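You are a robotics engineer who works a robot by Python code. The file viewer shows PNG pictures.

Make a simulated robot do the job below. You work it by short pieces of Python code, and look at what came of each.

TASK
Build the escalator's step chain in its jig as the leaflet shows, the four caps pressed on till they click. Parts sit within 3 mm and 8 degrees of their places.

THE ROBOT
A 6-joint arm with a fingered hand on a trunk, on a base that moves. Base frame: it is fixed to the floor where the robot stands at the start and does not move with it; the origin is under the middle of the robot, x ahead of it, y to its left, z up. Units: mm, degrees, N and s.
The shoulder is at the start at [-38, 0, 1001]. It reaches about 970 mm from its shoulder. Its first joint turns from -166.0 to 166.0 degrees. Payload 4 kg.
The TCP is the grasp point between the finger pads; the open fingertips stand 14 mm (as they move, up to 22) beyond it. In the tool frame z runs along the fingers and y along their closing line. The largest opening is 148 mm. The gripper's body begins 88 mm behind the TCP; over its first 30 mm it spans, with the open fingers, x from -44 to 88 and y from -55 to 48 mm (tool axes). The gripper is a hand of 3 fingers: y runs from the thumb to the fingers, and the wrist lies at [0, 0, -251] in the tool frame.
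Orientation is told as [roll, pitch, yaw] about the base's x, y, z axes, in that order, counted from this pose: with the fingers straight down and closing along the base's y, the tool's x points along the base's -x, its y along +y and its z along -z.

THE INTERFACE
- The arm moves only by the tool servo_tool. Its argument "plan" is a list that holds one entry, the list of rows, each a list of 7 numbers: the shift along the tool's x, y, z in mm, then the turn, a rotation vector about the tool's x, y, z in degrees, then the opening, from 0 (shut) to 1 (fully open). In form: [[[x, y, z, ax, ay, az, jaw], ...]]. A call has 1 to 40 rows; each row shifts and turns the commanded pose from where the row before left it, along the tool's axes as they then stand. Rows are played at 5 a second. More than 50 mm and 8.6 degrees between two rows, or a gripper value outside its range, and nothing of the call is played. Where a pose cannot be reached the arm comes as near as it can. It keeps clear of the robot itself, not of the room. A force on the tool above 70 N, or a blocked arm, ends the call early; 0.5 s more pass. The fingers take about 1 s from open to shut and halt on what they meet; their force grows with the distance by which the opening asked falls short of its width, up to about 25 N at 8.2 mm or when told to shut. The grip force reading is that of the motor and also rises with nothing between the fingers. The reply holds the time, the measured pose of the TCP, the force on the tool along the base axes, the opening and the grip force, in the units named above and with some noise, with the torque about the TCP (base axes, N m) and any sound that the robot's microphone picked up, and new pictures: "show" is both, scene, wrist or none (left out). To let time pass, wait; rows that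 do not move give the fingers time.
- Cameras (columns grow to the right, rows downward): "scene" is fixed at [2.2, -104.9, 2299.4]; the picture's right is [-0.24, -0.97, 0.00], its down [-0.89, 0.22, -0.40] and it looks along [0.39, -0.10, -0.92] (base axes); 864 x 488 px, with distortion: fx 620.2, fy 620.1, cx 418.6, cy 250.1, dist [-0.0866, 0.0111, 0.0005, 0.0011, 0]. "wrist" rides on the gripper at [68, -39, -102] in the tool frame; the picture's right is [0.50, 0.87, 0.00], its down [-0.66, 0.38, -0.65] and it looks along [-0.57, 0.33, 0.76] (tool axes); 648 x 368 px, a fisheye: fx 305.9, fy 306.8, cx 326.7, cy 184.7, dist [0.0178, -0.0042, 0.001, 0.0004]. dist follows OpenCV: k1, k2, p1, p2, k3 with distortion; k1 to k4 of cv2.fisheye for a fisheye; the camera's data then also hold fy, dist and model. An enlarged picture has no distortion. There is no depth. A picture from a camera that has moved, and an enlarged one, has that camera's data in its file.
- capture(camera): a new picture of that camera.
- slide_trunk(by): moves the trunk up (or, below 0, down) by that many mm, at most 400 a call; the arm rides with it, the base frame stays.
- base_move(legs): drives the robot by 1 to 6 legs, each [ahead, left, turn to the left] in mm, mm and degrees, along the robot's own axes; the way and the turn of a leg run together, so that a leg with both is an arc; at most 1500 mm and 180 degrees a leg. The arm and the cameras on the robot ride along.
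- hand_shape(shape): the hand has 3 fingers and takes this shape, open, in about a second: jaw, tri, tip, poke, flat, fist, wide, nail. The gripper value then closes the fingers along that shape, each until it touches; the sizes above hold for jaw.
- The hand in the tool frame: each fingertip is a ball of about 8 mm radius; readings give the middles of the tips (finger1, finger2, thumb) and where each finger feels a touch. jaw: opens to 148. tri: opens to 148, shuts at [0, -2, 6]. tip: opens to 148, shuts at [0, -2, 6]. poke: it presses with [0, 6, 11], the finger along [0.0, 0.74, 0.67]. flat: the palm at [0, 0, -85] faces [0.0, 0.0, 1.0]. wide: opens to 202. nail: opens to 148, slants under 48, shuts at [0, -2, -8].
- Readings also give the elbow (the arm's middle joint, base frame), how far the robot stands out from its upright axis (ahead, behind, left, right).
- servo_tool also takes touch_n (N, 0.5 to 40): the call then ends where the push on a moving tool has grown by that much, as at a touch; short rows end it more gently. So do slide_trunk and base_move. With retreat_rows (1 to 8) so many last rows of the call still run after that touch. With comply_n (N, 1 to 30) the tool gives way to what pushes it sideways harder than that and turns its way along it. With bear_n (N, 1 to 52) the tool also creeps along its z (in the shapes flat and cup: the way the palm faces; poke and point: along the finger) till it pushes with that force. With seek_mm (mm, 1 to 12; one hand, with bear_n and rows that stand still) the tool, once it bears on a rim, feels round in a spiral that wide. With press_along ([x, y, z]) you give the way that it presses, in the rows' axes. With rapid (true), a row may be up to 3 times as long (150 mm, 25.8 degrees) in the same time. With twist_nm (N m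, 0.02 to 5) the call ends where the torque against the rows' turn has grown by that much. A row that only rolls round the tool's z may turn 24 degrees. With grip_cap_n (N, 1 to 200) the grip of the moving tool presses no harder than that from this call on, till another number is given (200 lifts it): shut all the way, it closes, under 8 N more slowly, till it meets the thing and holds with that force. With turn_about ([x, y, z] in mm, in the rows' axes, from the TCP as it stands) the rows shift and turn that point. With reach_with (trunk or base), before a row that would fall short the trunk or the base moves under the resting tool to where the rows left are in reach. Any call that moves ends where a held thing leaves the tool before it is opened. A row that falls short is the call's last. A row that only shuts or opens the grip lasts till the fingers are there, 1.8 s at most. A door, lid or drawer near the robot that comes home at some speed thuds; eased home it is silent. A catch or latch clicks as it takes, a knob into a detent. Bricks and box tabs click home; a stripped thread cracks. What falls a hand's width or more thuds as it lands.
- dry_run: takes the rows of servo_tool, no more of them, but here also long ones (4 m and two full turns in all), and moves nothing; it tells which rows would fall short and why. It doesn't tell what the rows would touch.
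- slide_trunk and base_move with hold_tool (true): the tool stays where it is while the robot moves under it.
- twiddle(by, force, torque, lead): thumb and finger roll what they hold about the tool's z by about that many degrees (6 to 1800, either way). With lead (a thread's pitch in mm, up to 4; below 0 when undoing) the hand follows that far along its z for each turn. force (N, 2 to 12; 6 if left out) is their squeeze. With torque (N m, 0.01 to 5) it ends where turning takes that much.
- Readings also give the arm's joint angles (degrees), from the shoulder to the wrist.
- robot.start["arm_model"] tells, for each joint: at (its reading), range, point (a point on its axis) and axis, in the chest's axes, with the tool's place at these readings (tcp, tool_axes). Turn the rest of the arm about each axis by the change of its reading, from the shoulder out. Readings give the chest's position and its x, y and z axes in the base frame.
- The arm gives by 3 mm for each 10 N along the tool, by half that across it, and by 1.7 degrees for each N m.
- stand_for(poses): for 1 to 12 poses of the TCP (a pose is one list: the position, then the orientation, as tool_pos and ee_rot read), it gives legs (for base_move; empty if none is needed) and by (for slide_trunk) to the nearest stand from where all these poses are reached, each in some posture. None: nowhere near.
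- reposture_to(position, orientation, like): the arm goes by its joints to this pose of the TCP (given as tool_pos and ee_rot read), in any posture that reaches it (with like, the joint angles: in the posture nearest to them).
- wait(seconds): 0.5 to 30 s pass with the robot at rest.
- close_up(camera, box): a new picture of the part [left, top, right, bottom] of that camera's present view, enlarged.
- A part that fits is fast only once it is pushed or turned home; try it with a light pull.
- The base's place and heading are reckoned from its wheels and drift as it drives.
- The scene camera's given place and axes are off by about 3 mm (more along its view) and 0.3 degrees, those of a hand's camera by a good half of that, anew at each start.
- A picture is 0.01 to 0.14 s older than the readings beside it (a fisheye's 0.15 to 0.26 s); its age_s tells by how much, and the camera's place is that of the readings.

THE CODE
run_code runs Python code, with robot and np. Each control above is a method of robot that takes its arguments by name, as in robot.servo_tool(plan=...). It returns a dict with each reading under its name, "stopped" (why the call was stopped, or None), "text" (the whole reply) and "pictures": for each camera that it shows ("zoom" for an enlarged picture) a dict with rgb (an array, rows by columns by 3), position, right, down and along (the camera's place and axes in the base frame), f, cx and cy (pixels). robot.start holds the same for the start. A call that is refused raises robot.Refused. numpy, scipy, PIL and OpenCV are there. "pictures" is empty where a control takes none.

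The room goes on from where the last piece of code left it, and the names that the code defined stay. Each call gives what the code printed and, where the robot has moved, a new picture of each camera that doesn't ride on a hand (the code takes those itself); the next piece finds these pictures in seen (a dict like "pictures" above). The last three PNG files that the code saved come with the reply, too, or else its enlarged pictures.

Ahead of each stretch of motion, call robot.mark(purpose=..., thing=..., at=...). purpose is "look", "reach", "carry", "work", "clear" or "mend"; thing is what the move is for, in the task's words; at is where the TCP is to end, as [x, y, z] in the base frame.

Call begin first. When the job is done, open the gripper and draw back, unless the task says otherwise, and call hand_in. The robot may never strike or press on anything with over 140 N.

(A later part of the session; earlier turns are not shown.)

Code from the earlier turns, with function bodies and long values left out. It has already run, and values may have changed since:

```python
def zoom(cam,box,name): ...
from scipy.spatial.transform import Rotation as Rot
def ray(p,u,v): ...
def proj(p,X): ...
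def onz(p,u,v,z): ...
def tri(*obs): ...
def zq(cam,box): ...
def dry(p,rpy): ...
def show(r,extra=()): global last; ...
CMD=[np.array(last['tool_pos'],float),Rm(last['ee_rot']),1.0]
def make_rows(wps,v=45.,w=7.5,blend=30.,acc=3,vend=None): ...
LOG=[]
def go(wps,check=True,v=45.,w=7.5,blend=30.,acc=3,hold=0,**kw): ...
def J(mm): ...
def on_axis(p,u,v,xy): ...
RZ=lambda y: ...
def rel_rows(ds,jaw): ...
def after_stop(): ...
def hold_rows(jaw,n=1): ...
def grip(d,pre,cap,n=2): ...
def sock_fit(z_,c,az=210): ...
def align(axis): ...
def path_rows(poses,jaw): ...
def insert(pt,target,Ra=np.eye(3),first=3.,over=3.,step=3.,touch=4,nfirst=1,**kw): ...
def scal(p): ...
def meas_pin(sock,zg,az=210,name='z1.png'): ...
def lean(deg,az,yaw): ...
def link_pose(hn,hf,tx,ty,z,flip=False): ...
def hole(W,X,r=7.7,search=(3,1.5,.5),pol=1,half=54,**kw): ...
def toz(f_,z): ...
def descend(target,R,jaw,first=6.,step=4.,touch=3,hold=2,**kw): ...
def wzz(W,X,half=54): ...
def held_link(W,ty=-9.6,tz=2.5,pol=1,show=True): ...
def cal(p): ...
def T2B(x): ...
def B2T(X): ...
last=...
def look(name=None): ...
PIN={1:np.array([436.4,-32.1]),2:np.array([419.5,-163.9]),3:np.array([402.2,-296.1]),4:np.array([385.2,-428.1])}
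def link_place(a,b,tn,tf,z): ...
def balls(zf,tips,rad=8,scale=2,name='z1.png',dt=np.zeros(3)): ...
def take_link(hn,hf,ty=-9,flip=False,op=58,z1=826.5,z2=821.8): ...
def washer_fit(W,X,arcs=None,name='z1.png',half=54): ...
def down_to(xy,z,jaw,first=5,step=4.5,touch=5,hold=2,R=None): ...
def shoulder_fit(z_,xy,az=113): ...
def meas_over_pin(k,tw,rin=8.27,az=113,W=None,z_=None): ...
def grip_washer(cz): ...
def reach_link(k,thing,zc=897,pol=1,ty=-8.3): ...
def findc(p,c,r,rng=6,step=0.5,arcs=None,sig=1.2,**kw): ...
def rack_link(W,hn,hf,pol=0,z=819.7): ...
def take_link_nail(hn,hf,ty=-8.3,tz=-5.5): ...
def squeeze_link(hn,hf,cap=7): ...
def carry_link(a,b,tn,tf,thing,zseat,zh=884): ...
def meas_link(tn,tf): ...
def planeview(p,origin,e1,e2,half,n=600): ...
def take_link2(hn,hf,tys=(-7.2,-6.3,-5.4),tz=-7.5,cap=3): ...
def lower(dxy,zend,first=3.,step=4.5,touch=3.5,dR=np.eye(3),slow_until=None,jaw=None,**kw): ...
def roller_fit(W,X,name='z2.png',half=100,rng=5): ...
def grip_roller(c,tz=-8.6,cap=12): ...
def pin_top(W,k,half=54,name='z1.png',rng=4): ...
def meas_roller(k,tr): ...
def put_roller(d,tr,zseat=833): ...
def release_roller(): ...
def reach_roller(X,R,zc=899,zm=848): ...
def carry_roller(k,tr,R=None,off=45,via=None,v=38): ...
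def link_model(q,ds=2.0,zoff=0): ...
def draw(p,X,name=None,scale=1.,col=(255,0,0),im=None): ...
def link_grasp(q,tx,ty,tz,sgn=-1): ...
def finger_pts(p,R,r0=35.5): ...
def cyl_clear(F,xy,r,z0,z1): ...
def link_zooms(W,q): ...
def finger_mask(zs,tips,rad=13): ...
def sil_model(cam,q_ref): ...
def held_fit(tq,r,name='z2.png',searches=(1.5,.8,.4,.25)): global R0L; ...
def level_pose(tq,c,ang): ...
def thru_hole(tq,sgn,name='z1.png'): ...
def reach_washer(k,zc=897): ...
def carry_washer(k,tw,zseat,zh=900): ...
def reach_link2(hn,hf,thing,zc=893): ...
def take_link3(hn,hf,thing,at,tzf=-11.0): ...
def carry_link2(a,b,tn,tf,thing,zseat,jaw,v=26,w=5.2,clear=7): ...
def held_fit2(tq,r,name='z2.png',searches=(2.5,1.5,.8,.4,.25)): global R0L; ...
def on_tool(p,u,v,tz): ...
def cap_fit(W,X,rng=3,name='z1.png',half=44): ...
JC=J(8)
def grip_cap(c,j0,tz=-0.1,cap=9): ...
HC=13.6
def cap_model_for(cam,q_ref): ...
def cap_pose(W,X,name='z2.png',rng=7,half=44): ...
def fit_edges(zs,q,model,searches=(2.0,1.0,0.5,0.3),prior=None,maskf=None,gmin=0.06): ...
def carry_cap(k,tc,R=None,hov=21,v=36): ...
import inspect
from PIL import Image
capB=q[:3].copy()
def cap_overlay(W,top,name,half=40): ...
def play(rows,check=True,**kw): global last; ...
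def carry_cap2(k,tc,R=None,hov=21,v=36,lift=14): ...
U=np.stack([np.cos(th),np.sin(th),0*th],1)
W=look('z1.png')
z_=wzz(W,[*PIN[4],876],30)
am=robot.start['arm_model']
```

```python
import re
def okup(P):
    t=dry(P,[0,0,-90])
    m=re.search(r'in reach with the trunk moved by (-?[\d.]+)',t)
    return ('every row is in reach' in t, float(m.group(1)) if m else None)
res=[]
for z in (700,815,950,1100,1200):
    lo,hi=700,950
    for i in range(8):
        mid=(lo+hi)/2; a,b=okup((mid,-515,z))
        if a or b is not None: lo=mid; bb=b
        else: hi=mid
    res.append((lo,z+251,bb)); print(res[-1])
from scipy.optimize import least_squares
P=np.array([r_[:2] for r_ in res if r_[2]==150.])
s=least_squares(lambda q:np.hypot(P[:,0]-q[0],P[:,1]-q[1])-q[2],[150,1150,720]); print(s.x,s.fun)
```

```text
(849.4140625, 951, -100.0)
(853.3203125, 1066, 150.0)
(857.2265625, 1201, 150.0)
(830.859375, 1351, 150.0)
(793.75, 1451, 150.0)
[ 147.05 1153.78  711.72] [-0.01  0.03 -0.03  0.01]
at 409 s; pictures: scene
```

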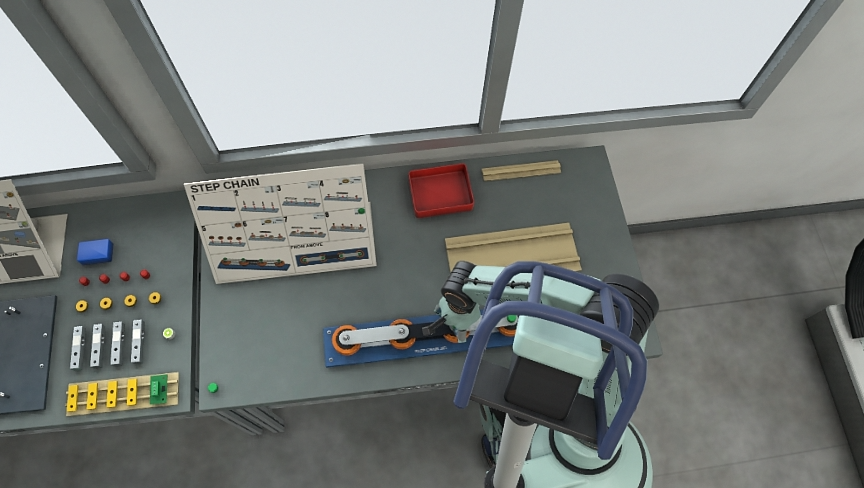

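```python
AM={k:np.array(v,float) for k,v in am.items() if k!='slides'}
def fk(qd,cp,cax):
    """returns list of (R,t) for each link, in the base frame, mapping reference chest coords"""
    Rc=np.array(cax,float).T; T=[]; R=np.eye(3); t=np.zeros(3)
    for i in range(7):
        a=AM['axis'][i]
        if np.linalg.norm(a)>0:
            Ri=Rot.from_rotvec(a/np.linalg.norm(a)*(qd[i]-AM['at'][i]),degrees=True).as_matrix(); p=AM['point'][i]
            t=R@(p-Ri@p)+t; R=R@Ri
        T.append((Rc@R,Rc@t+np.array(cp,float)))
    return T
def armpts(r):
    T=fk(r['joint angles'],r['chest position'],r['chest axes'])
    P={n:T[i][0]@AM['point'][i]+T[i][1] for n,i in (('sh',1),('el',3),('j5',4),('wr',5))}
    P['tcp']=T[6][0]@AM['tcp']+T[6][1]
    fa=AM['axis'][4]/np.linalg.norm(AM['axis'][4]); fb=AM['axis'][5]/np.linalg.norm(AM['axis'][5])
    P['F']=T[4][0]@np.stack([fa,fb,np.cross(fa,fb)],1)
    fb0=AM['axis'][3]/np.linalg.norm(AM['axis'][3])
    P['F0']=T[3][0]@np.stack([fa,fb0,np.cross(fa,fb0)],1)
    return P
P=armpts(last); print(P)
S=scal(zq('scene',[430,245,540,307]))
def boxedges(P,hw,up,dn,s0=-235,s1=-35):
    L=[]
    for b in(-hw,hw):
        for c in (-dn,up):
            for s in np.arange(s0,s1,4): L.append(P['wr']+P['F']@[s,b,c])
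    return np.array(L)
draw(S,np.r_[boxedges(P,30,30,30),[P['wr']+P['F']@[0,b,0] for b in np.arange(-45,46,5)]],'z1.png')
```

```text
{'sh': array([ 110.32, -514.71,  999.52]), 'el': array([ 218.92, -485.51, 1358.68]), 'j5': array([ 295.21, -415.77, 1303.99]), 'wr': array([ 406.73, -299.11, 1133.15]), 'tcp': array([ 405.95, -298.38,  882.45]), 'F': array([[ 0.47, -0.72,  0.51],
       [ 0.5 ,  0.69,  0.52],
       [-0.73,  0.  ,  0.69]]), 'F0': array([[ 0.47, -0.62,  0.62],
       [ 0.5 ,  0.77,  0.39],
       [-0.73,  0.12,  0.68]])}
at 409 s; pictures: z1.png
```

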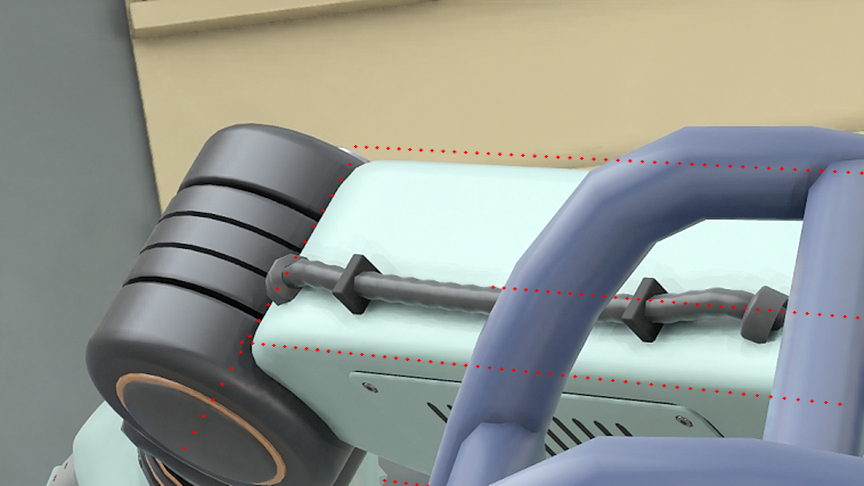

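```python
def fakecam(p,R):
    Wf=dict(W); M=R@W['tool'][1].T
    Wf['position']=p+M@(np.array(W['position'])-W['tool'][0])
    for k in('right','down','along'): Wf[k]=M@np.array(W[k])
    return Wf
LB=np.array([679,271,806.]); LT=np.array([826,253,1065.]); RB=np.array([624,-145,806.]); RTp=np.array([775,-164,1065.])
nL=np.cross(LT-LB,RB-LB); nL/=np.linalg.norm(nL); print(nL)
for z in (930,980):
  for yaw in (-120,-105,-97,-90,-75,-60):
    Wf=fakecam(np.array([400,360,z]),RZ(yaw)); c=Wf['position']; out=[]
    for D in ([925,200,812],[925,180,812]):
        D=np.array(D,float); s=(LB-c)@nL/((D-c)@nL); X=c+s*(D-c); ye=271-18*(X[2]-806)/259
        out.append((np.round(proj(Wf,D)),round(X[1]-ye)))
    print(z,yaw,np.round(c),out,np.round(proj(Wf,np.array([405,310,812.]))))
```

```text
[ 0.86 -0.11 -0.5 ]
930 -120 [ 399.  438. 1032.] [(array([644., 206.]), 23), (array([638., 215.]), 11)] [335. 127.]
930 -105 [ 379.  435. 1032.] [(array([587., 260.]), 19), (array([580., 267.]), 7)] [319. 127.]
930 -97 [ 368.  431. 1032.] [(array([554., 282.]), 16), (array([546., 288.]), 4)] [311. 125.]
930 -90 [ 360.  427. 1032.] [(array([524., 299.]), 14), (array([516., 304.]), 1)] [304. 123.]
930 -75 [ 344.  414. 1032.] [(array([457., 326.]), 8), (array([448., 329.]), -5)] [290. 116.]
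930 -60 [ 332.  398. 1032.] [(array([388., 341.]), 1), (array([379., 343.]), -11)] [278. 105.]
980 -120 [ 399.  438. 1082.] [(array([629., 187.]), 20), (array([623., 195.]), 8)] [334. 101.]
980 -105 [ 379.  435. 1082.] [(array([575., 239.]), 17), (array([569., 246.]), 4)] [320. 101.]
980 -97 [ 368.  431. 1082.] [(array([544., 261.]), 14), (array([537., 267.]), 2)] [313. 100.]
980 -90 [ 360.  427. 1082.] [(array([516., 278.]), 12), (array([508., 283.]), -1)] [307.  98.]
980 -75 [ 344.  414. 1082.] [(array([452., 304.]), 6), (array([444., 308.]), -7)] [295.  91.]
980 -60 [ 332.  398. 1082.] [(array([386., 319.]), 0), (array([377., 322.]), -13)] [285.  82.]
at 409 s; pictures: none, as the robot has not moved
```

```python
robot.mark(purpose="clear", thing="second green cap", at=[333.,-184.,930.])
p0=CMD[0].copy(); R=CMD[1]
rows=hold_rows(J(46),1)
CMD[2]=J(46)
rows+=make_rows([(p0+[0,0,30],R,J(50)),(np.array([333,-184,930.]),RZ(-105),J(56))],v=30,w=7,blend=15,acc=3)
r=play(rows)
robot.mark(purpose="reach", thing="third green cap at the left end of the bench", at=[400.,375.,930.])
r=robot.base_move(legs=[[67,559,0]]); show(r,('robot x, y, heading','stands out','heard'))
```

```text
t 412.1 stop=None pos [333.3, -182.2, 930.7] rot [-0.1, -0.1, -104.9] err [0.3  1.79 0.7 ] [-0.07  0.12  0.1 ] F [-0.1, -0.2, 0.1] gap 55.5 grip 0.1 
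t 417.4 stopped None pos [400.2, 390.7, 931.0] rot [-0.2, -0.1, -104.8] F [0.1, -0.3, -0.2] gap 55.5 grip 0.1
robot x, y, heading [217.5, 57.3, 0.0]
stands out [260.0, 316.0, 436.0, 260.0]
heard None
at 417 s; pictures: scene
```

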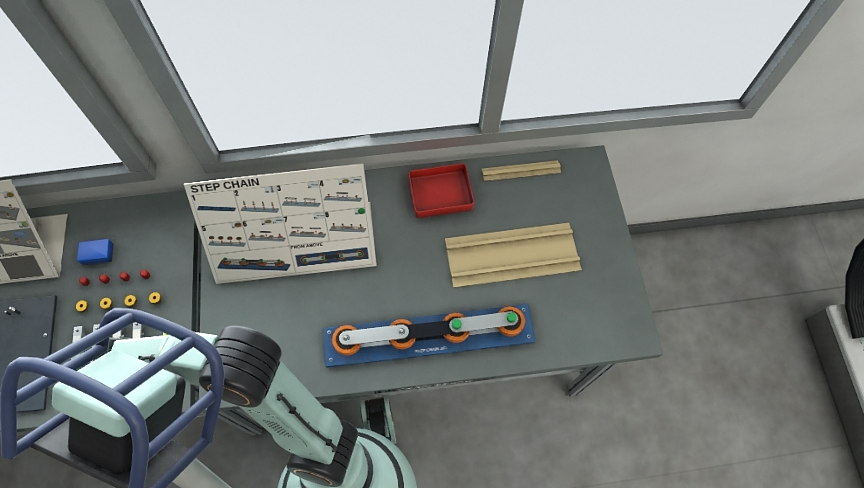

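```python
W=look('z1.png'); W_far=W
z_=wzz(W,[925,200,812],60); Image.fromarray(z_['rgb']).save('z2.png'); Zfar=z_
print(last['text'])
```

```text
tool [400.94 390.25 930.75] [  -0.17    0.04 -104.77] cmd off [ 67.94 574.24   0.75] [0.08 0.15 0.23]
time: 417.4
tool_pos: [400.2, 390.7, 931.0]
ee_rot: [-0.2, -0.1, -104.8]
force: [0.1, -0.3, -0.2]
wrist_torque: [0.01, 0.03, -0.02]
finger_gap: 55.5
grasp_force: 0.1
shape: jaw
fingertips: [[31.5, 17.7, 6.4], [-30.0, 18.0, 5.8], [-0.1, -35.9, 6.4]]
joint angles: [-61.4, 4.1, 0.0, 117.6, -12.2, 53.5, 82.9]
elbow: [284.1, 117.7, 1359.3]
trunk travel left (down, up): [-150.0, 167.0]
robot x, y, heading: [217.5, 57.3, 0.0]
stands out: [260.0, 316.0, 436.0, 260.0]
chest position: [149.9, 59.4, 1008.1]
chest axes: [[0.9805, -0.0029, -0.1963], [0.003, 1.0, -0.0001], [0.1963, -0.0005, 0.9805]]
at 417 s; pictures: z1.png, z2.png
```

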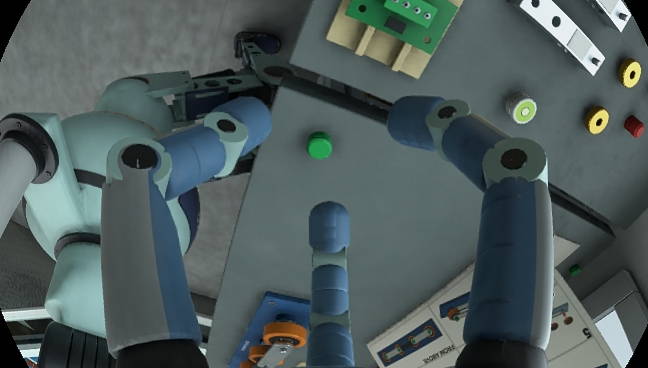

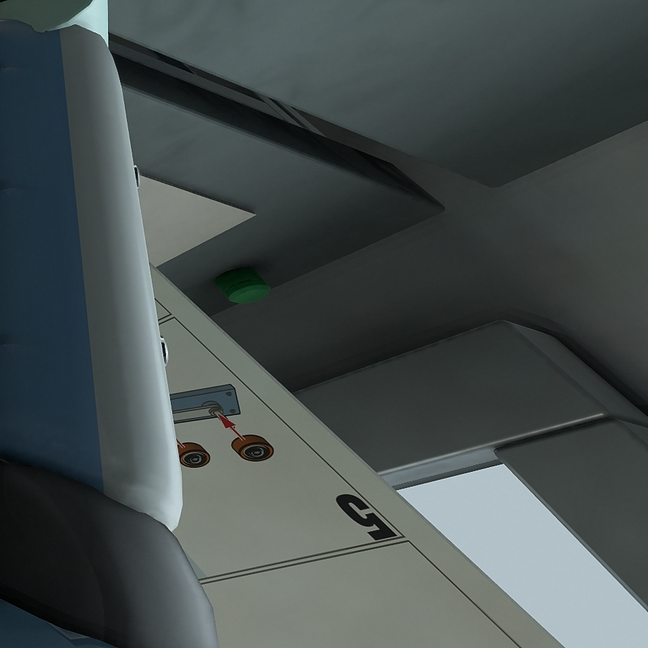

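```python
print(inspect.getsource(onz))
for n,uv,z in (('capD top',(249,293),815.6),('plate corner',(256,214),805),('plate edge',(158,266),805),('plate side',(141,177),805),('bench corner',(444,209),801.8),('bench far',(215,315),801.8),('nb corner',(497,186),801.8)):
    print(n,onz(Zfar,uv,z))
D0=onz(Zfar,(249,293),815.6)
qD=cap_pose(W,D0,name='z2.png',rng=6,half=20)
C0=onz(W,(320,149),815.6); print(C0)
qC=cap_pose(W,C0,name='z3.png',rng=6,half=30)
z_=cal(zq('wrist',[420,230,648,368])); Image.fromarray(z_['rgb']).save('z1.png'); Zf2=z_
```

```text
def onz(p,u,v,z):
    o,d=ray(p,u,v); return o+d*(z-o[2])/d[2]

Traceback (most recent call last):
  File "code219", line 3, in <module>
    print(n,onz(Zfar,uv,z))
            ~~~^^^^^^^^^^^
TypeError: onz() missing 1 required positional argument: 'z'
at 417 s; pictures: none, as the robot has not moved
```

```python
for n,uv,z in (('capD top',(249,293),815.6),('plate corner',(256,214),805),('plate edge',(158,266),805),('plate side',(141,177),805),('bench corner',(444,209),801.8),('bench far',(215,315),801.8),('nb corner',(497,186),801.8)):
    print(n,onz(Zfar,*uv,z))
D0=onz(Zfar,249,293,815.6)
qD=cap_pose(W,D0,name='z2.png',rng=6,half=20)
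C0=onz(W,320,149,815.6); print(C0)
qC=cap_pose(W,C0,name='z3.png',rng=6,half=30)
z_=cal(zq('wrist',[420,230,648,368])); Image.fromarray(z_['rgb']).save('z1.png'); Zf2=z_
```

```text
capD top [922.65 201.31 815.6 ]
plate corner [869.77 258.63 805.  ]
plate edge [863.31 199.09 805.  ]
plate side [777.87 268.63 805.  ]
bench corner [975.87 288.25 801.8 ]
bench far [962.7  154.81 801.8 ]
nb corner [979.9  311.75 801.8 ]
n 90 med 0.009
cap top [922.56 201.08 817.6 ] [-50.03 552.94 111.51] tilt [0.44 0.89]
[411.62 321.27 815.6 ]
n 90 med 0.033
cap top [411.35 320.56 817.13] [-64.81  28.16 113.48] tilt [0.   1.78]
at 417 s; pictures: z2.png, z3.png, z1.png
```

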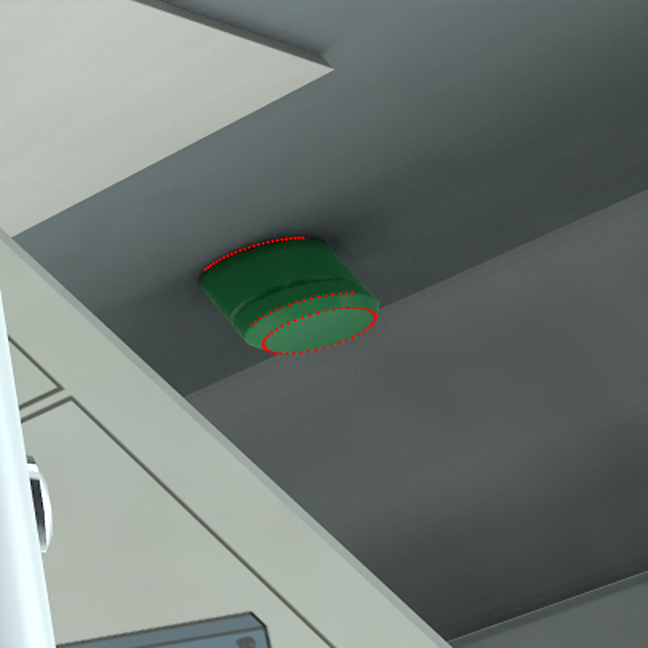

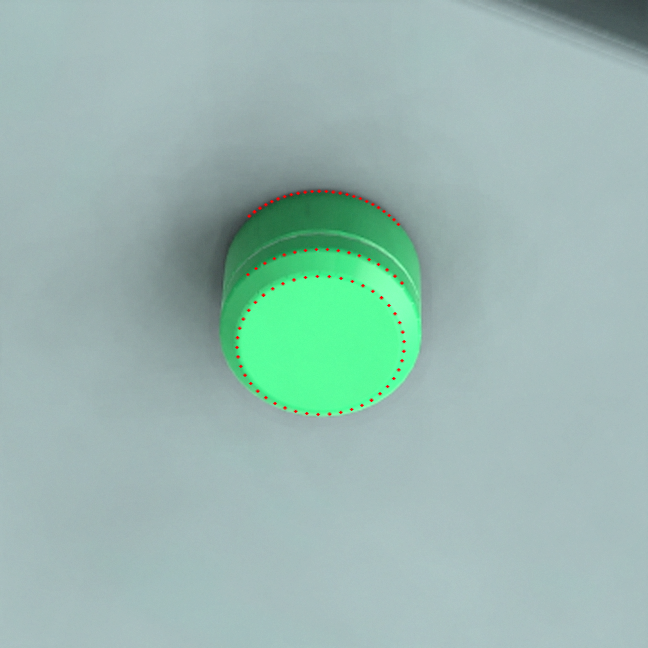

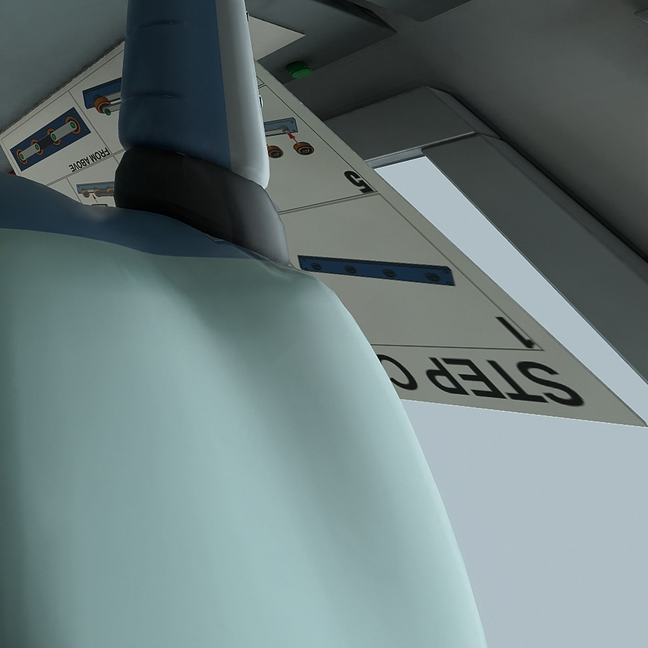

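```python
print(proj(W,LT))
Zc=cal(zq('wrist',[560,300,648,368])); Image.fromarray(Zc['rgb']).save('z1.png'); print(proj(Zc,LT))
Sc=scal(zq('scene',[170,120,314,201])); Image.fromarray(Sc['rgb']).save('z2.png'); print(proj(Sc,LT))
```

```text
[630.35 399.86]
[606.99 371.83]
[ 86.56 383.21]
at 417 s; pictures: z1.png, z2.png
```

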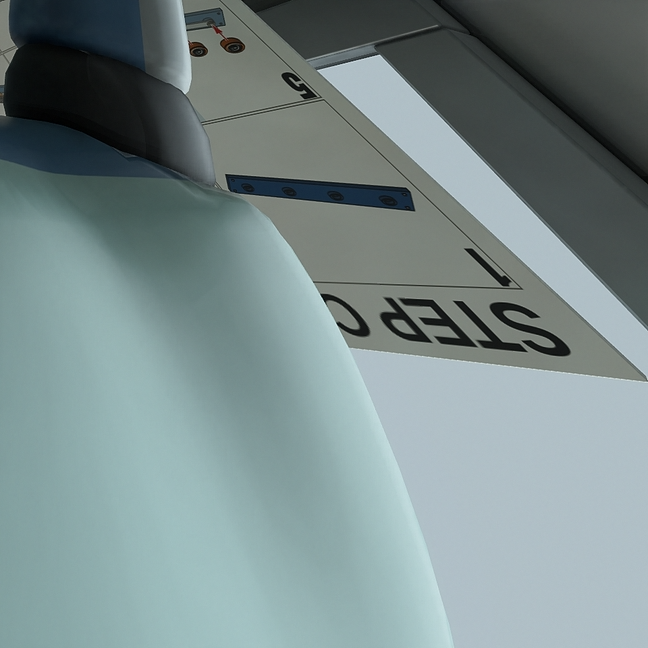

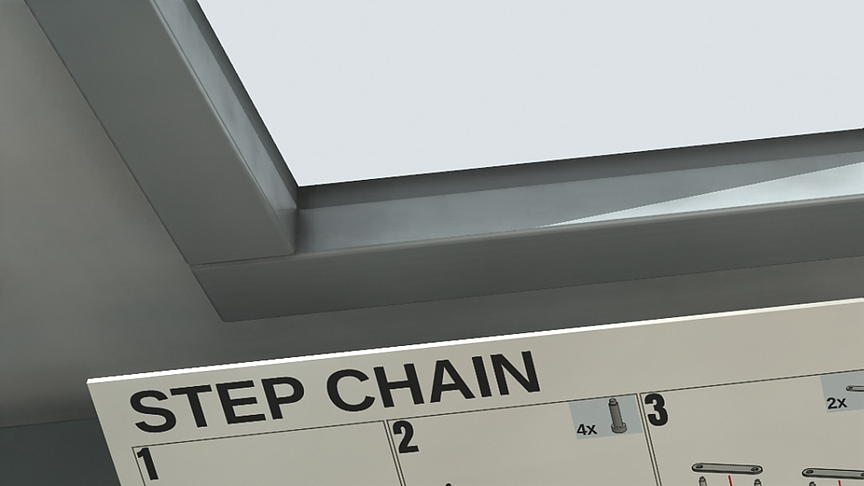

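```python
print('leaflet corner',tri((Zc,647,381),(Sc,88,383)))
print('fig corner',tri((Zc,522,289),(Sc,132,447)))
print('frame low corner',tri((Zfar,503,321),(Sc,224,321)))
print('frame joint left',tri((Zfar,605,415),(Sc,190,265)))
print('frame joint inner',tri((Zfar,497,450),(Sc,293,253)))
print('glass corner',tri((Zfar,503,462),(Sc,299,186)))
S0=scal(robot.capture(camera='scene')['pictures']['scene'])
Sp=scal(zq('scene',[180,240,324,321])); Image.fromarray(Sp['rgb']).save('z2.png')
Sq=scal(zq('scene',[200,330,480,488])); Image.fromarray(Sq['rgb']).save('z3.png')
Zb=cal(zq('wrist',[0,0,300,368])); Image.fromarray(Zb['rgb']).save('z1.png')
```

```text
leaflet corner (array([ 829.35,  257.16, 1064.46]), [4.8, 4.8])
fig corner (array([ 813.11,  250.23, 1038.25]), [4.7, 4.7])
frame low corner (array([991.29, 255.12, 849.62]), [5.4, 5.4])
frame joint left (array([991.22, 254.48, 897.73]), [4.6, 4.6])
frame joint inner (array([985.99, 208.8 , 899.39]), [5.7, 5.7])
glass corner (array([1017.17,  197.93,  900.47]), [1.3, 1.3])
at 417 s; pictures: z2.png, z3.png, z1.png
```

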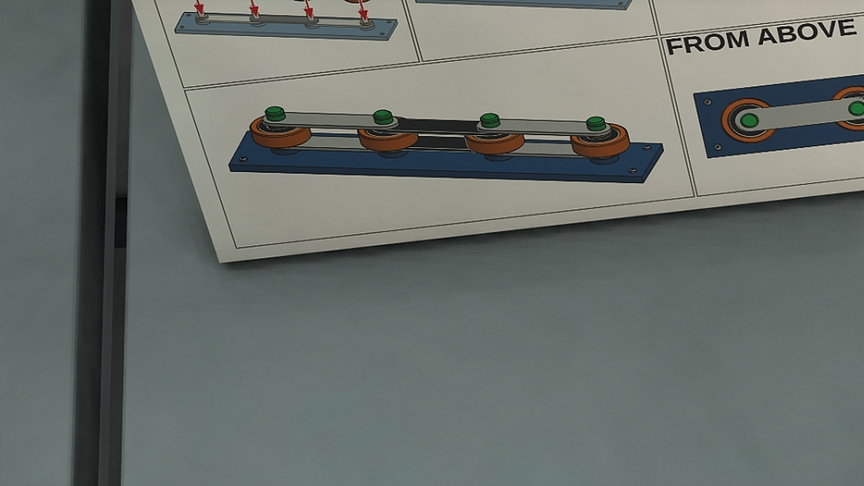

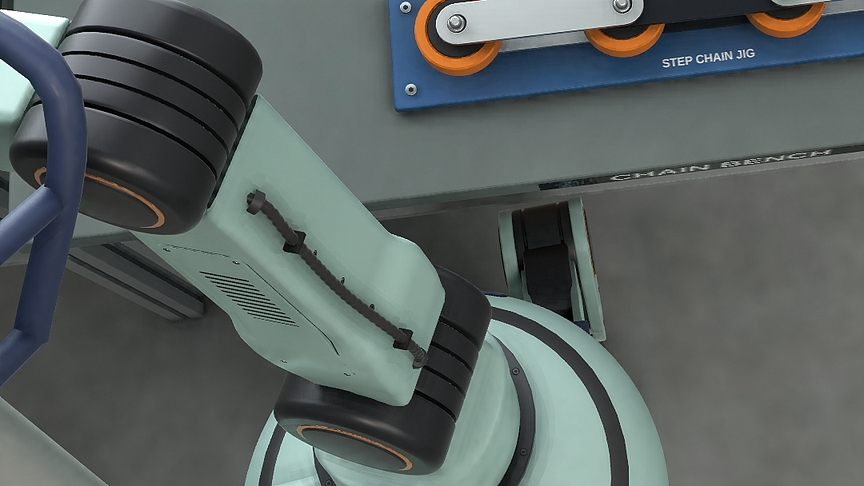

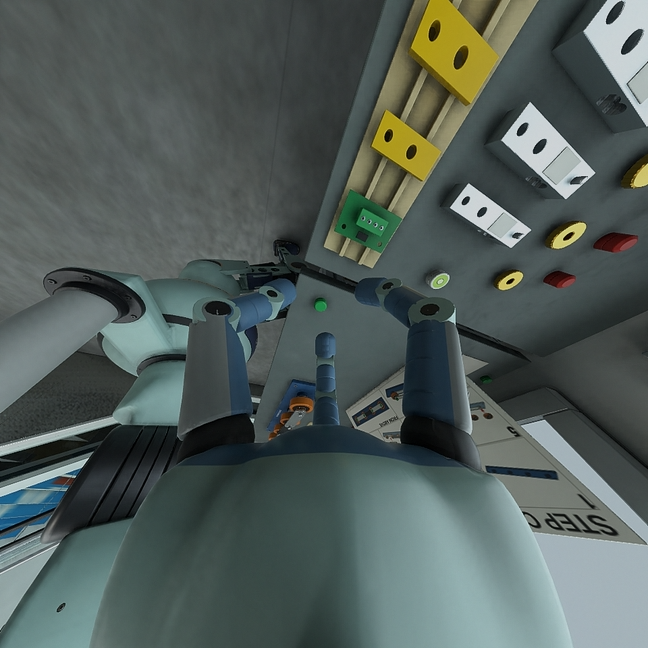

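```python
Zl=cal(zq('wrist',[130,10,330,124])); im=np.clip((Zl['rgb']/255.)**0.6*255,0,255).astype(np.uint8); Image.fromarray(im).save('z1.png')
Zl2=cal(zq('wrist',[110,120,290,222])); im=np.clip((Zl2['rgb']/255.)**0.6*255,0,255).astype(np.uint8); Image.fromarray(im).save('z2.png')
Sq=scal(zq('scene',[170,380,362,488])); im=np.clip((Sq['rgb']/255.)**0.6*255,0,255).astype(np.uint8); Image.fromarray(im).save('z3.png')
print(robot.start['stands out'],robot.start['chest position'])
print(sorted(set(r_['stands out'][0] for _,r_ in LOG))[:10])
```

```text
[286.0, 316.0, 358.0, 484.0] [-67.1, -0.4, 1006.7]
[260.0, 289.0, 291.0, 295.0, 296.0, 297.0, 298.0, 300.0, 301.0, 302.0]
at 417 s; pictures: z1.png, z2.png, z3.png
```

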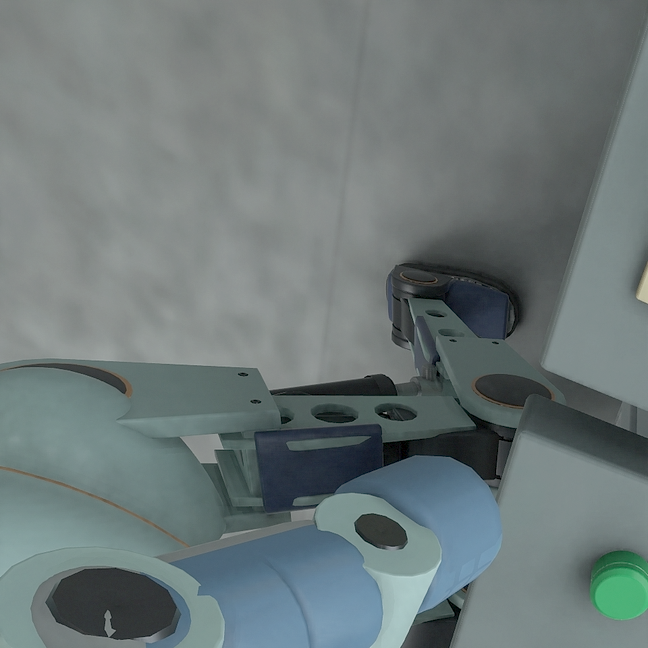

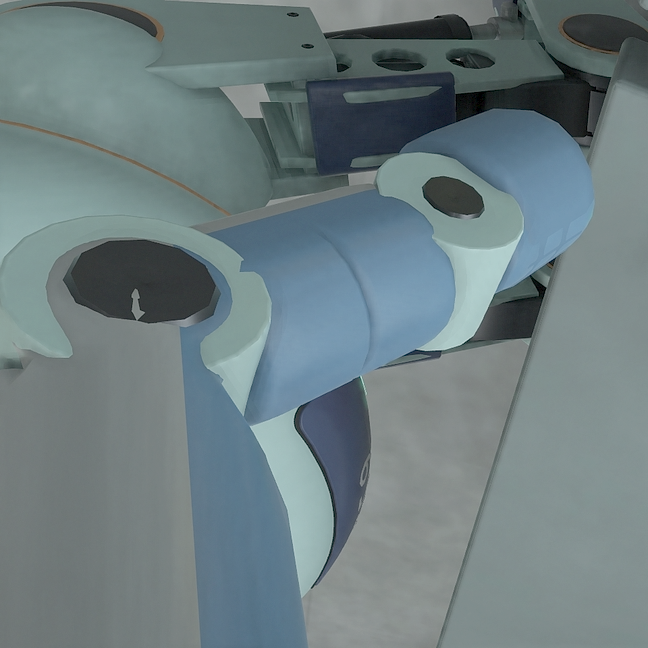

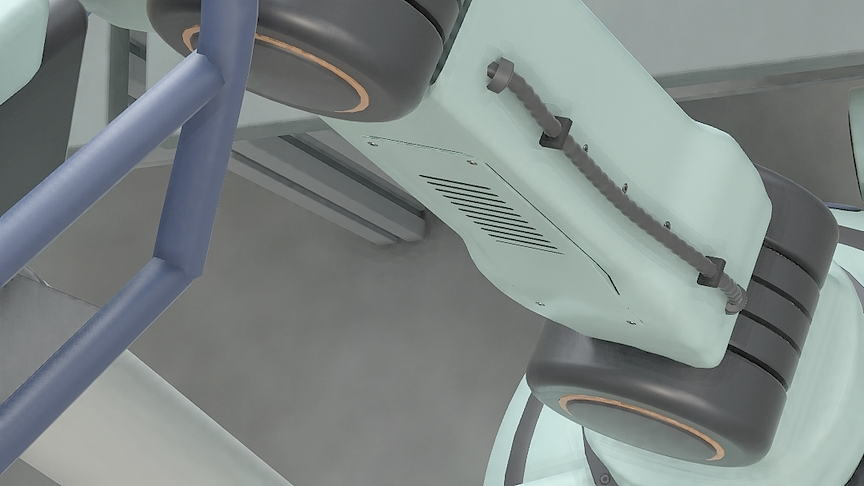

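```python
def ony(p,u,v,y):
    o,d=ray(p,u,v); return o+d*(y-o[1])/d[1]
b=np.array([217.5,57.3,0])
print('cam',W['position'])
for uv in ((366,380),(371,430),(362,490),(340,550),(305,600)): print('body',ony(Zl2,*uv,75)-b)
for uv in ((520,315),(388,290),(440,265)): print('foot',onz(Zl,*uv,10)-b)
for y in (170,190,210): print(y,'knee',ony(Zl,510,390,y)-b,'ankle',ony(Zl,418,277,y)-b,'hip',ony(Zl,30,400,y)-b)
for uv in ((424,215),(422,240),(385,247),(400,241)): print('bench leg foot',onz(Sq,*uv,0))
Sr=scal(zq('scene',[340,380,420,425]));  im=np.clip((Sr['rgb']/255.)**0.6*255,0,255).astype(np.uint8); Image.fromarray(im).save('z3.png')
```

```text
cam [ 379.48  464.67 1032.51]
body [ 28.5   17.7  644.52]
body [ 43.63  17.7  682.58]
body [ 52.78  17.7  725.11]
body [ 55.09  17.7  763.82]
body [ 49.85  17.7  793.83]
foot [ 83.61 107.9   10.  ]
foot [-79.29  93.47  10.  ]
foot [-19.55 138.43  10.  ]
170 knee [105.31 112.7  271.98] ankle [-48.21 112.7   -8.82] hip [-195.51  112.7   514.4 ]
190 knee [109.15 132.7  323.6 ] ankle [-33.95 132.7   61.86] hip [-171.25  132.7   549.57]
210 knee [113.   152.7  375.22] ankle [-19.68 152.7  132.54] hip [-146.98  152.7   584.73]
bench leg foot [435.57 376.53   0.  ]
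bench leg foot [415.75 381.09   0.  ]
bench leg foot [417.69 412.02   0.  ]
bench leg foot [419.46 399.13   0.  ]
at 417 s; pictures: z3.png
```

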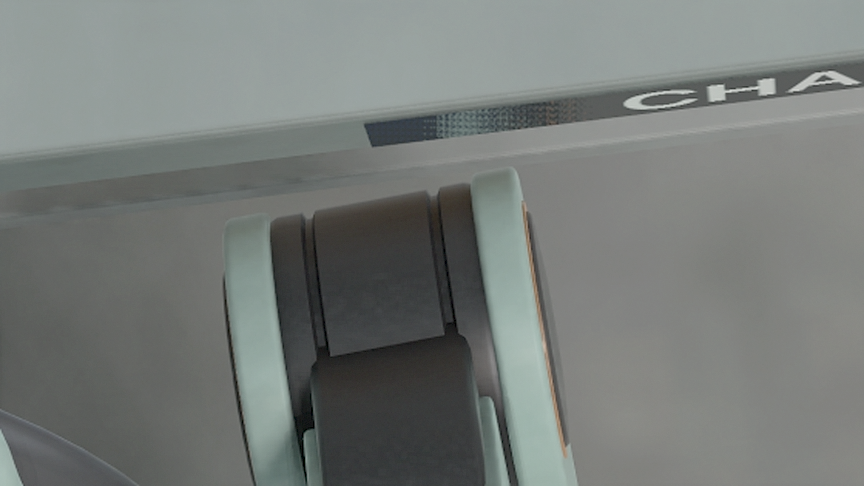

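```python
Cc=np.array([411.5,321.0,815.6]); R=CMD[1]
robot.mark(purpose="reach", thing="third green cap", at=[411.5,321.0,815.])
r=go([(Cc+[0,6,50],R,J(56)),(Cc+[0,0,30],R,J(56))],hold=3,v=28,blend=15,acc=3)
W=look('z1.png')
q=cap_pose(W,Cc,rng=7,half=44)
```

```text
t 419.4 stop=None pos [411.8, 320.3, 845.5] rot [-0.2, -0.1, -104.8] err [ 0.3 -0.7 -0.1] [-0.05  0.22  0.2 ] F [0.5, -0.4, 0.2] gap 55.5 grip 0.0 
tool [411.25 320.42 845.96] [  -0.2     0.08 -104.81] cmd off [-0.25 -0.58  0.37] [0.13 0.17 0.19]
n 89 med 0.056
cap top [410.26 318.04 818.39] [-2.6  -0.25 27.57] tilt [0.06 1.48]
at 419 s; pictures: scene, z1.png, z2.png
```

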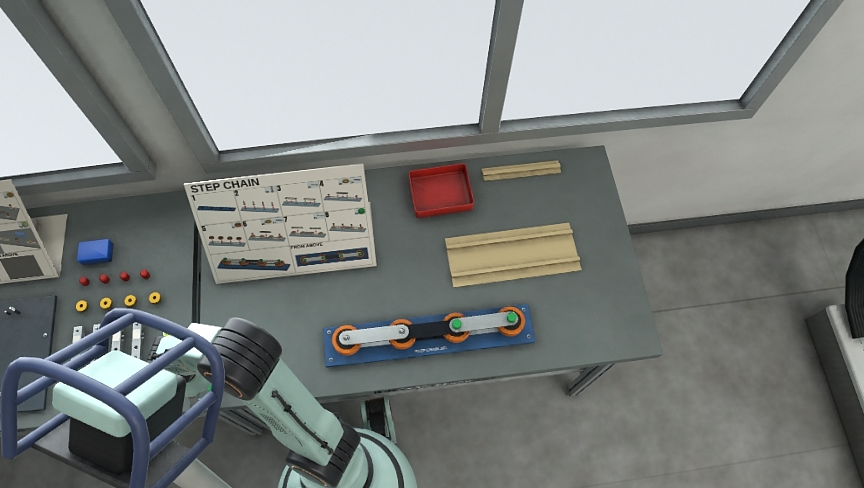

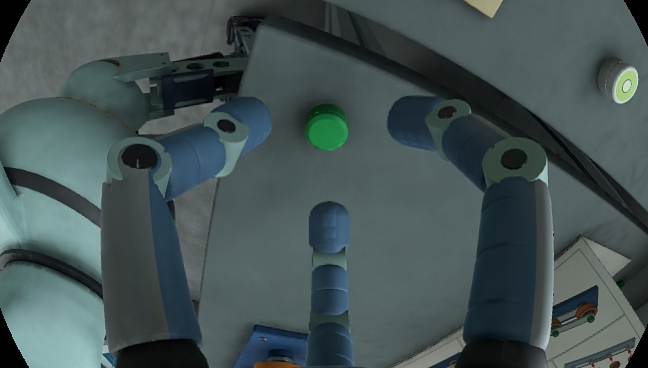

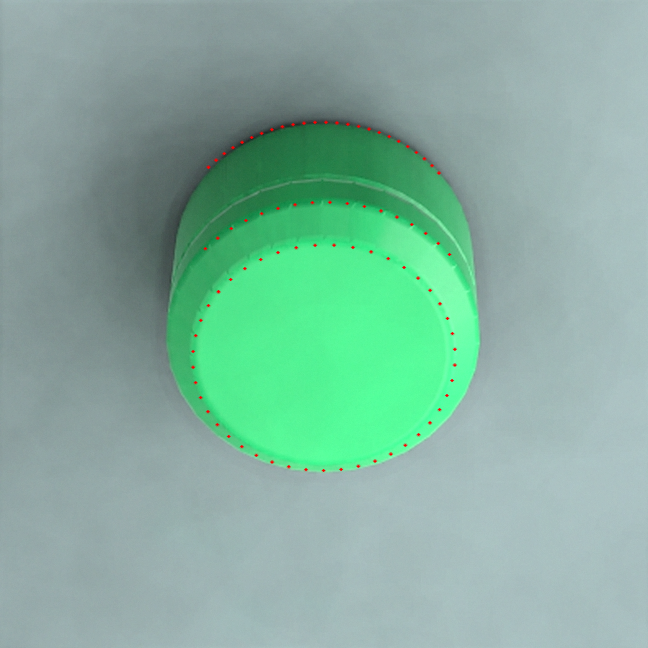

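```python
o=np.array(W['position']); c=o+(q[:3]-o)*(816.5-o[2])/(q[2]-o[2]); print(c)
robot.mark(purpose="reach", thing="third green cap", at=[float(c[0]),float(c[1]),816.])
tc,r=grip_cap(c,56,tz=-0.6)
W=look('z1.png')
q=cap_pose(W,T2B(tc),rng=7); tc=B2T(q[:3])
```

```text
[410.55 316.91 816.5 ]
t 422.2 stop=None pos [412.0, 317.2, 815.5] rot [-0.2, -0.1, -104.8] err [ 0.91  0.22 -0.4 ] [-0.05  0.22  0.2 ] F [0.4, -0.2, 0.1] gap 21.0 grip 8.7 
[[13.5, 7.8, 5.5], [-14.1, 7.6, 4.4], [0.8, -16.2, 4.9]] [[9.1, 4.7, 5.1], [-10.1, 5.5, 5.7], [0.2, -11.5, 5.1]] [0.09, 0.08, 0.1]
tool [411.9  317.09 814.99] [  -0.27    0.03 -104.74] cmd off [ 0.81  0.11 -0.91] [0.1  0.25 0.26]
cap [411.8  316.88 815.59] [-0.22 -0.04 -0.6 ] 17.82 0.94 by size [411.95 316.35 814.89] [-0.7   0.24  0.09]
tool [411.9  317.09 814.99] [  -0.27    0.03 -104.74] cmd off [0. 0. 0.] [0.1  0.25 0.26]
n 87 med 0.046
cap top [411.96 316.8  815.57] [-0.26  0.13 -0.58] tilt [1.21 0.84]
at 422 s; pictures: scene, z3.png, z1.png, z2.png
```

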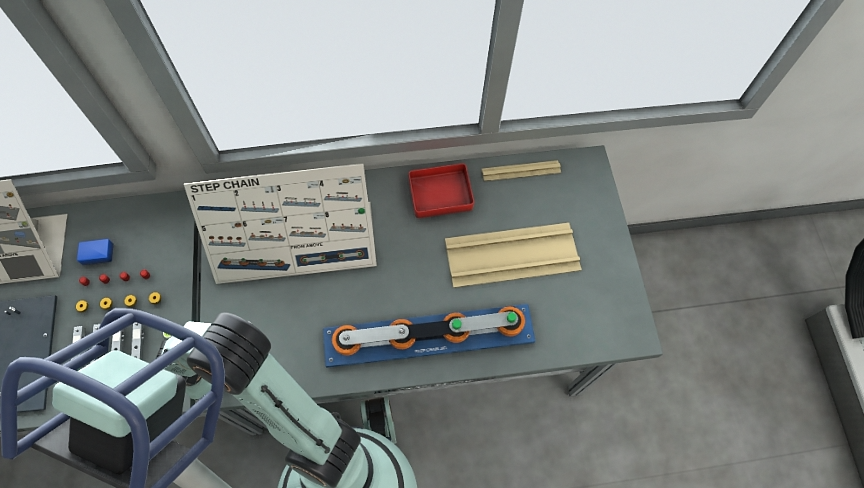

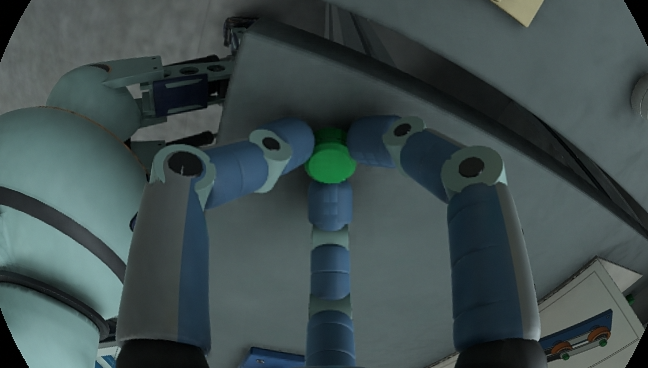

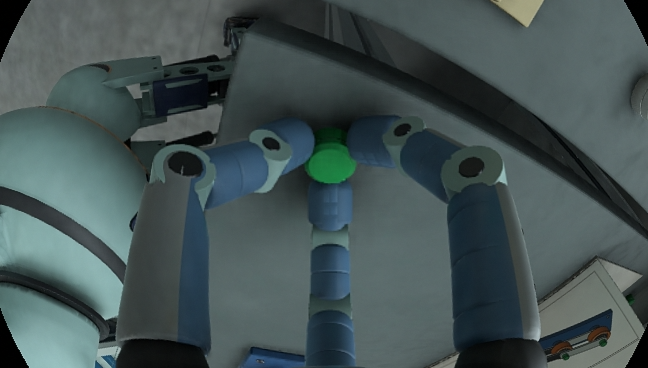

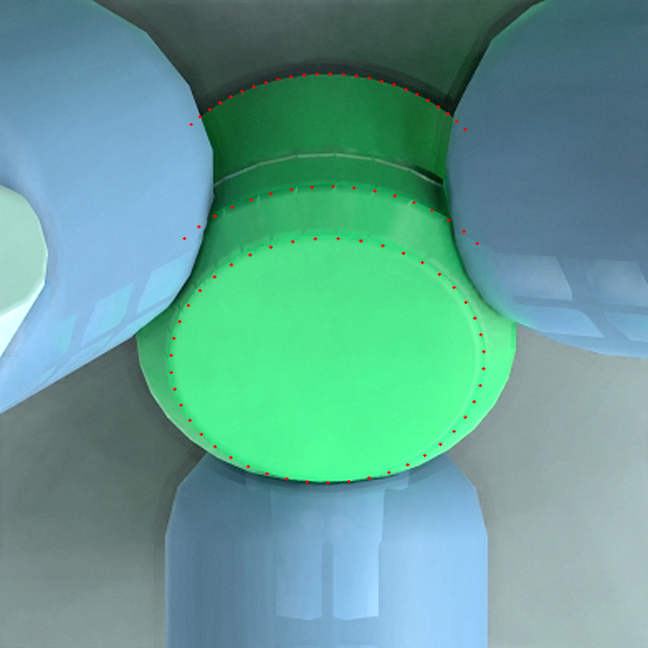

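```python
Sx=scal(zq('scene',[180,365,250,405])); Image.fromarray(Sx['rgb']).save('z3.png')
z_=cal(zq('wrist',[200,300,330,368])); Image.fromarray(z_['rgb']).save('z2.png')
W=look()
print(proj(z_,np.r_[PIN[1],877.4]))
im=draw(z_,np.array([np.r_[PIN[1],877.4],np.r_[PIN[2],877.4]]),'z2.png')
im=draw(Zb,np.array([np.r_[PIN[1],877.4],np.r_[PIN[2],877.4]]),None); 
u,v=proj(W_far,np.r_[PIN[1],877.4]); print(u,v)
crop=Image.fromarray(W_far['rgb']).crop((250,320,330,368)).resize((640,384),Image.BICUBIC); crop.save('z1.png')
```

```text
tool [411.9  317.09 814.99] [  -0.27    0.03 -104.74] cmd off [0. 0. 0.] [0.1  0.25 0.26]
[366.54 835.6 ]
281.97112489861934 355.0748431060763
at 422 s; pictures: z3.png, z2.png, z1.png
```

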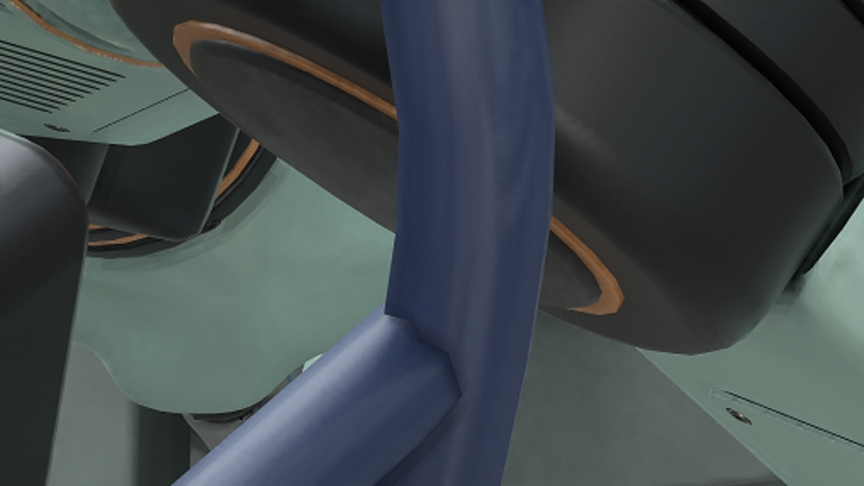

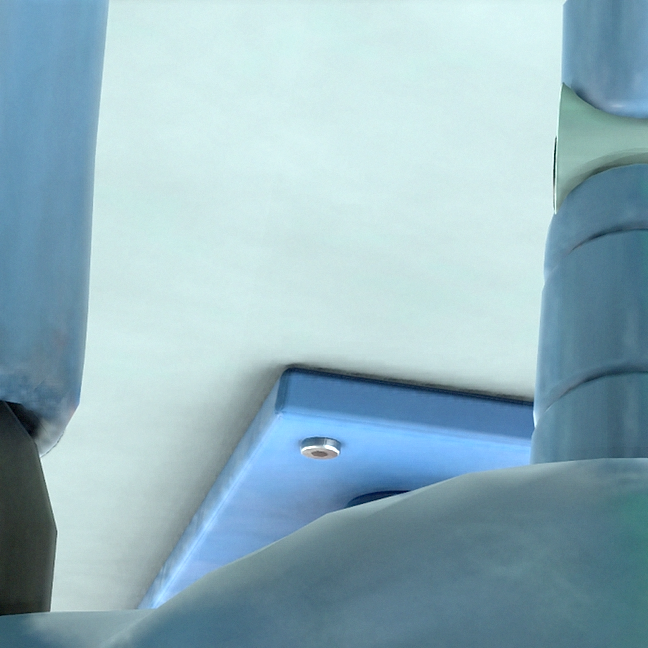

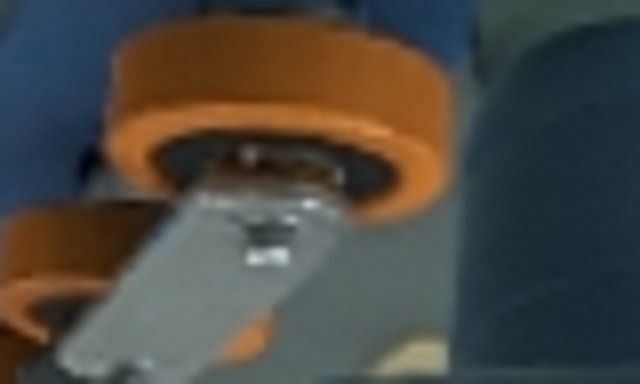

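```python
X=onz(W_far,250+268.5/8-.5,320+257.5/8-.5,877.4); print(X,X[:2]-PIN[1])
PIN_R={k:np.array(v) for k,v in PIN.items()}
dr=np.array([3.,9.])
for k in PIN: PIN[k]=PIN_R[k]+dr
R=CMD[1]; tgt=np.r_[PIN[2],877.4+21+HC]-R@np.array([0,-1.5,-0.8]); p0=CMD[0].copy()
robot.mark(purpose="carry", thing="third green cap to pin 2", at=[float(tgt[0]),float(tgt[1]),882.])
r=go([(p0+[0,0,14],R,JC),(np.array([470,210,905.]),R,JC),(np.array([495,60,925.]),R,JC),(np.array([470,-85,925.]),R,JC),(tgt+[6,10,10],R,JC),(tgt,R,JC)],hold=3,v=36,blend=40,acc=4,w=7)
print(r['fingertips'],r.get('touch'))
W=look('z1.png')
q=cap_pose(W,T2B([0,-1.5,-0.8]),rng=7); tc=B2T(q[:3])
```

```text
[437.99 -14.21 877.4 ] [-1.01 18.99]
t 426.7 stop=None pos [427.1, -157.5, 912.7] rot [-0.2, 0.0, -104.8] err [ 0.73 -1.11  1.5 ] [0.05 0.19 0.2 ] F [0.5, -0.1, -0.4] gap 20.9 grip 8.7 
[[13.5, 7.8, 5.5], [-14.1, 7.6, 4.4], [0.8, -16.2, 4.9]] [[9.2, 5.4, 5.2], [-10.2, 4.3, 5.6], [0.1, -11.1, 5.2]]
tool [ 426.29 -158.17  913.27] [  -0.21   -0.09 -104.79] cmd off [-0.08 -1.77  2.07] [-0.03  0.22  0.21]
n 87 med 0.029
cap top [ 426.07 -158.56  913.86] [-0.43 -0.12 -0.59] tilt [2.36 0.56]
at 427 s; pictures: scene, z1.png, z2.png
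```

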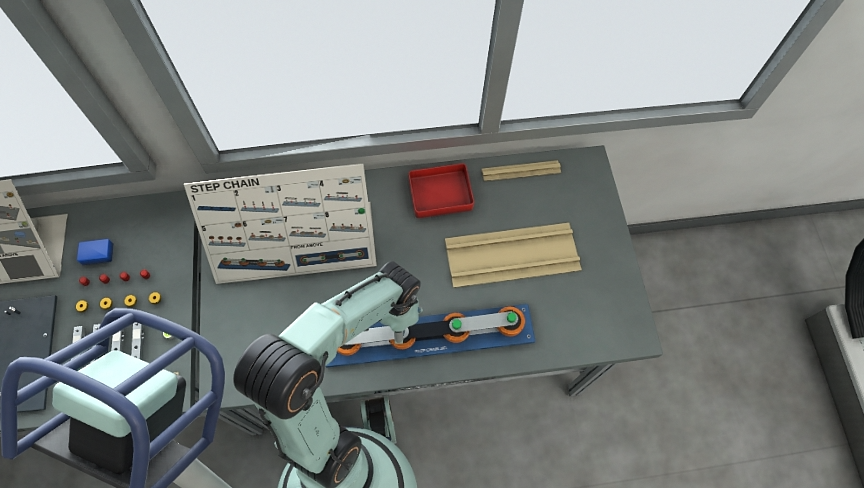

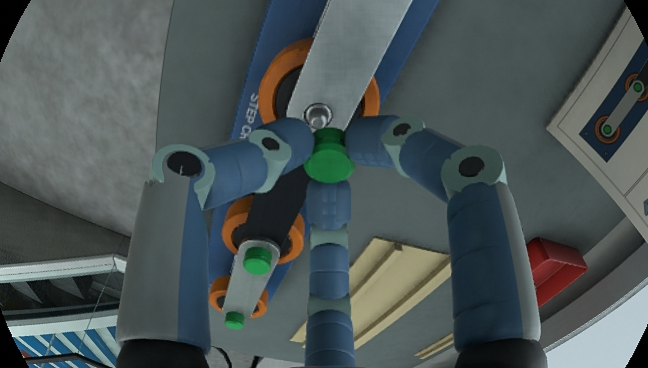

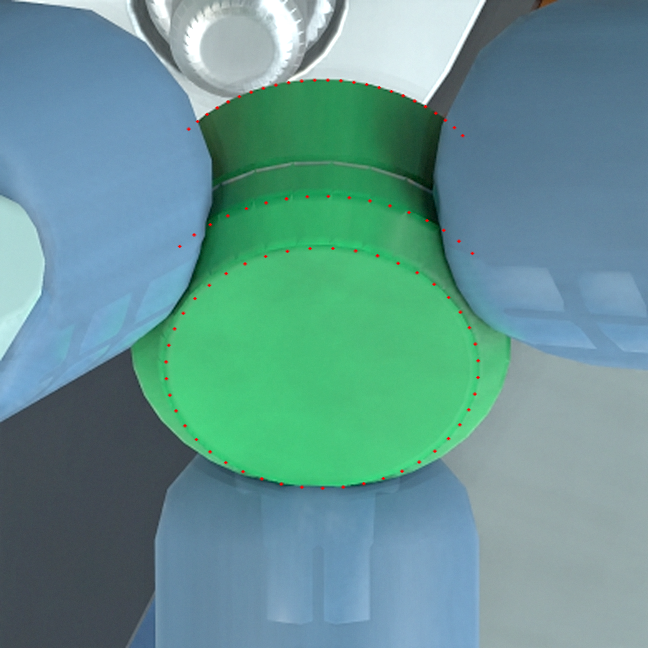

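```python
g=onz(W,318,116,868.57); print(g)
z_=wzz(W,g+[0,0,2],40)
f_=shoulder_fit(z_,g[:2],az=105); print({k:v for k,v in f_.items() if k in('c','r','score','n','rms')})
draw(z_,np.r_[f_['c']+U*6.77, f_['c']+[0,0,8.83]+U*3.2],'z2.png')
print('offset',f_['c'][:2]-q[:2], 'drift',f_['c'][:2]-PIN_R[2])
P=armpts(last); print(P)
S=scal(zq('scene',[290,252,440,337]))
draw(S,np.r_[boxedges(P,30,30,30),[P['wr']+P['F']@[0,b,0] for b in np.arange(-45,46,5)]],'z1.png')
```

```text
[ 420.09 -160.16  868.57]
{'c': array([ 420.54, -159.56,  868.57]), 'r': 6.77, 'score': np.float64(98.8476257416089)}
offset [-5.53 -1.  ] drift [-1.36  5.44]
{'sh': array([ 179.02,   58.91, 1002.12]), 'el': array([ 251.44,   60.08, 1371.44]), 'j5': array([ 322.16,  -20.13, 1324.12]), 'wr': array([ 427.67, -157.27, 1165.09]), 'tcp': array([ 426.92, -157.35,  914.4 ]), 'F': array([[ 0.45,  0.79,  0.42],
       [-0.58,  0.61, -0.53],
       [-0.68, -0.  ,  0.74]]), 'F0': array([[ 0.45,  0.7 ,  0.56],
       [-0.58,  0.7 , -0.41],
       [-0.68, -0.14,  0.72]])}
at 427 s; pictures: z2.png, z1.png
```

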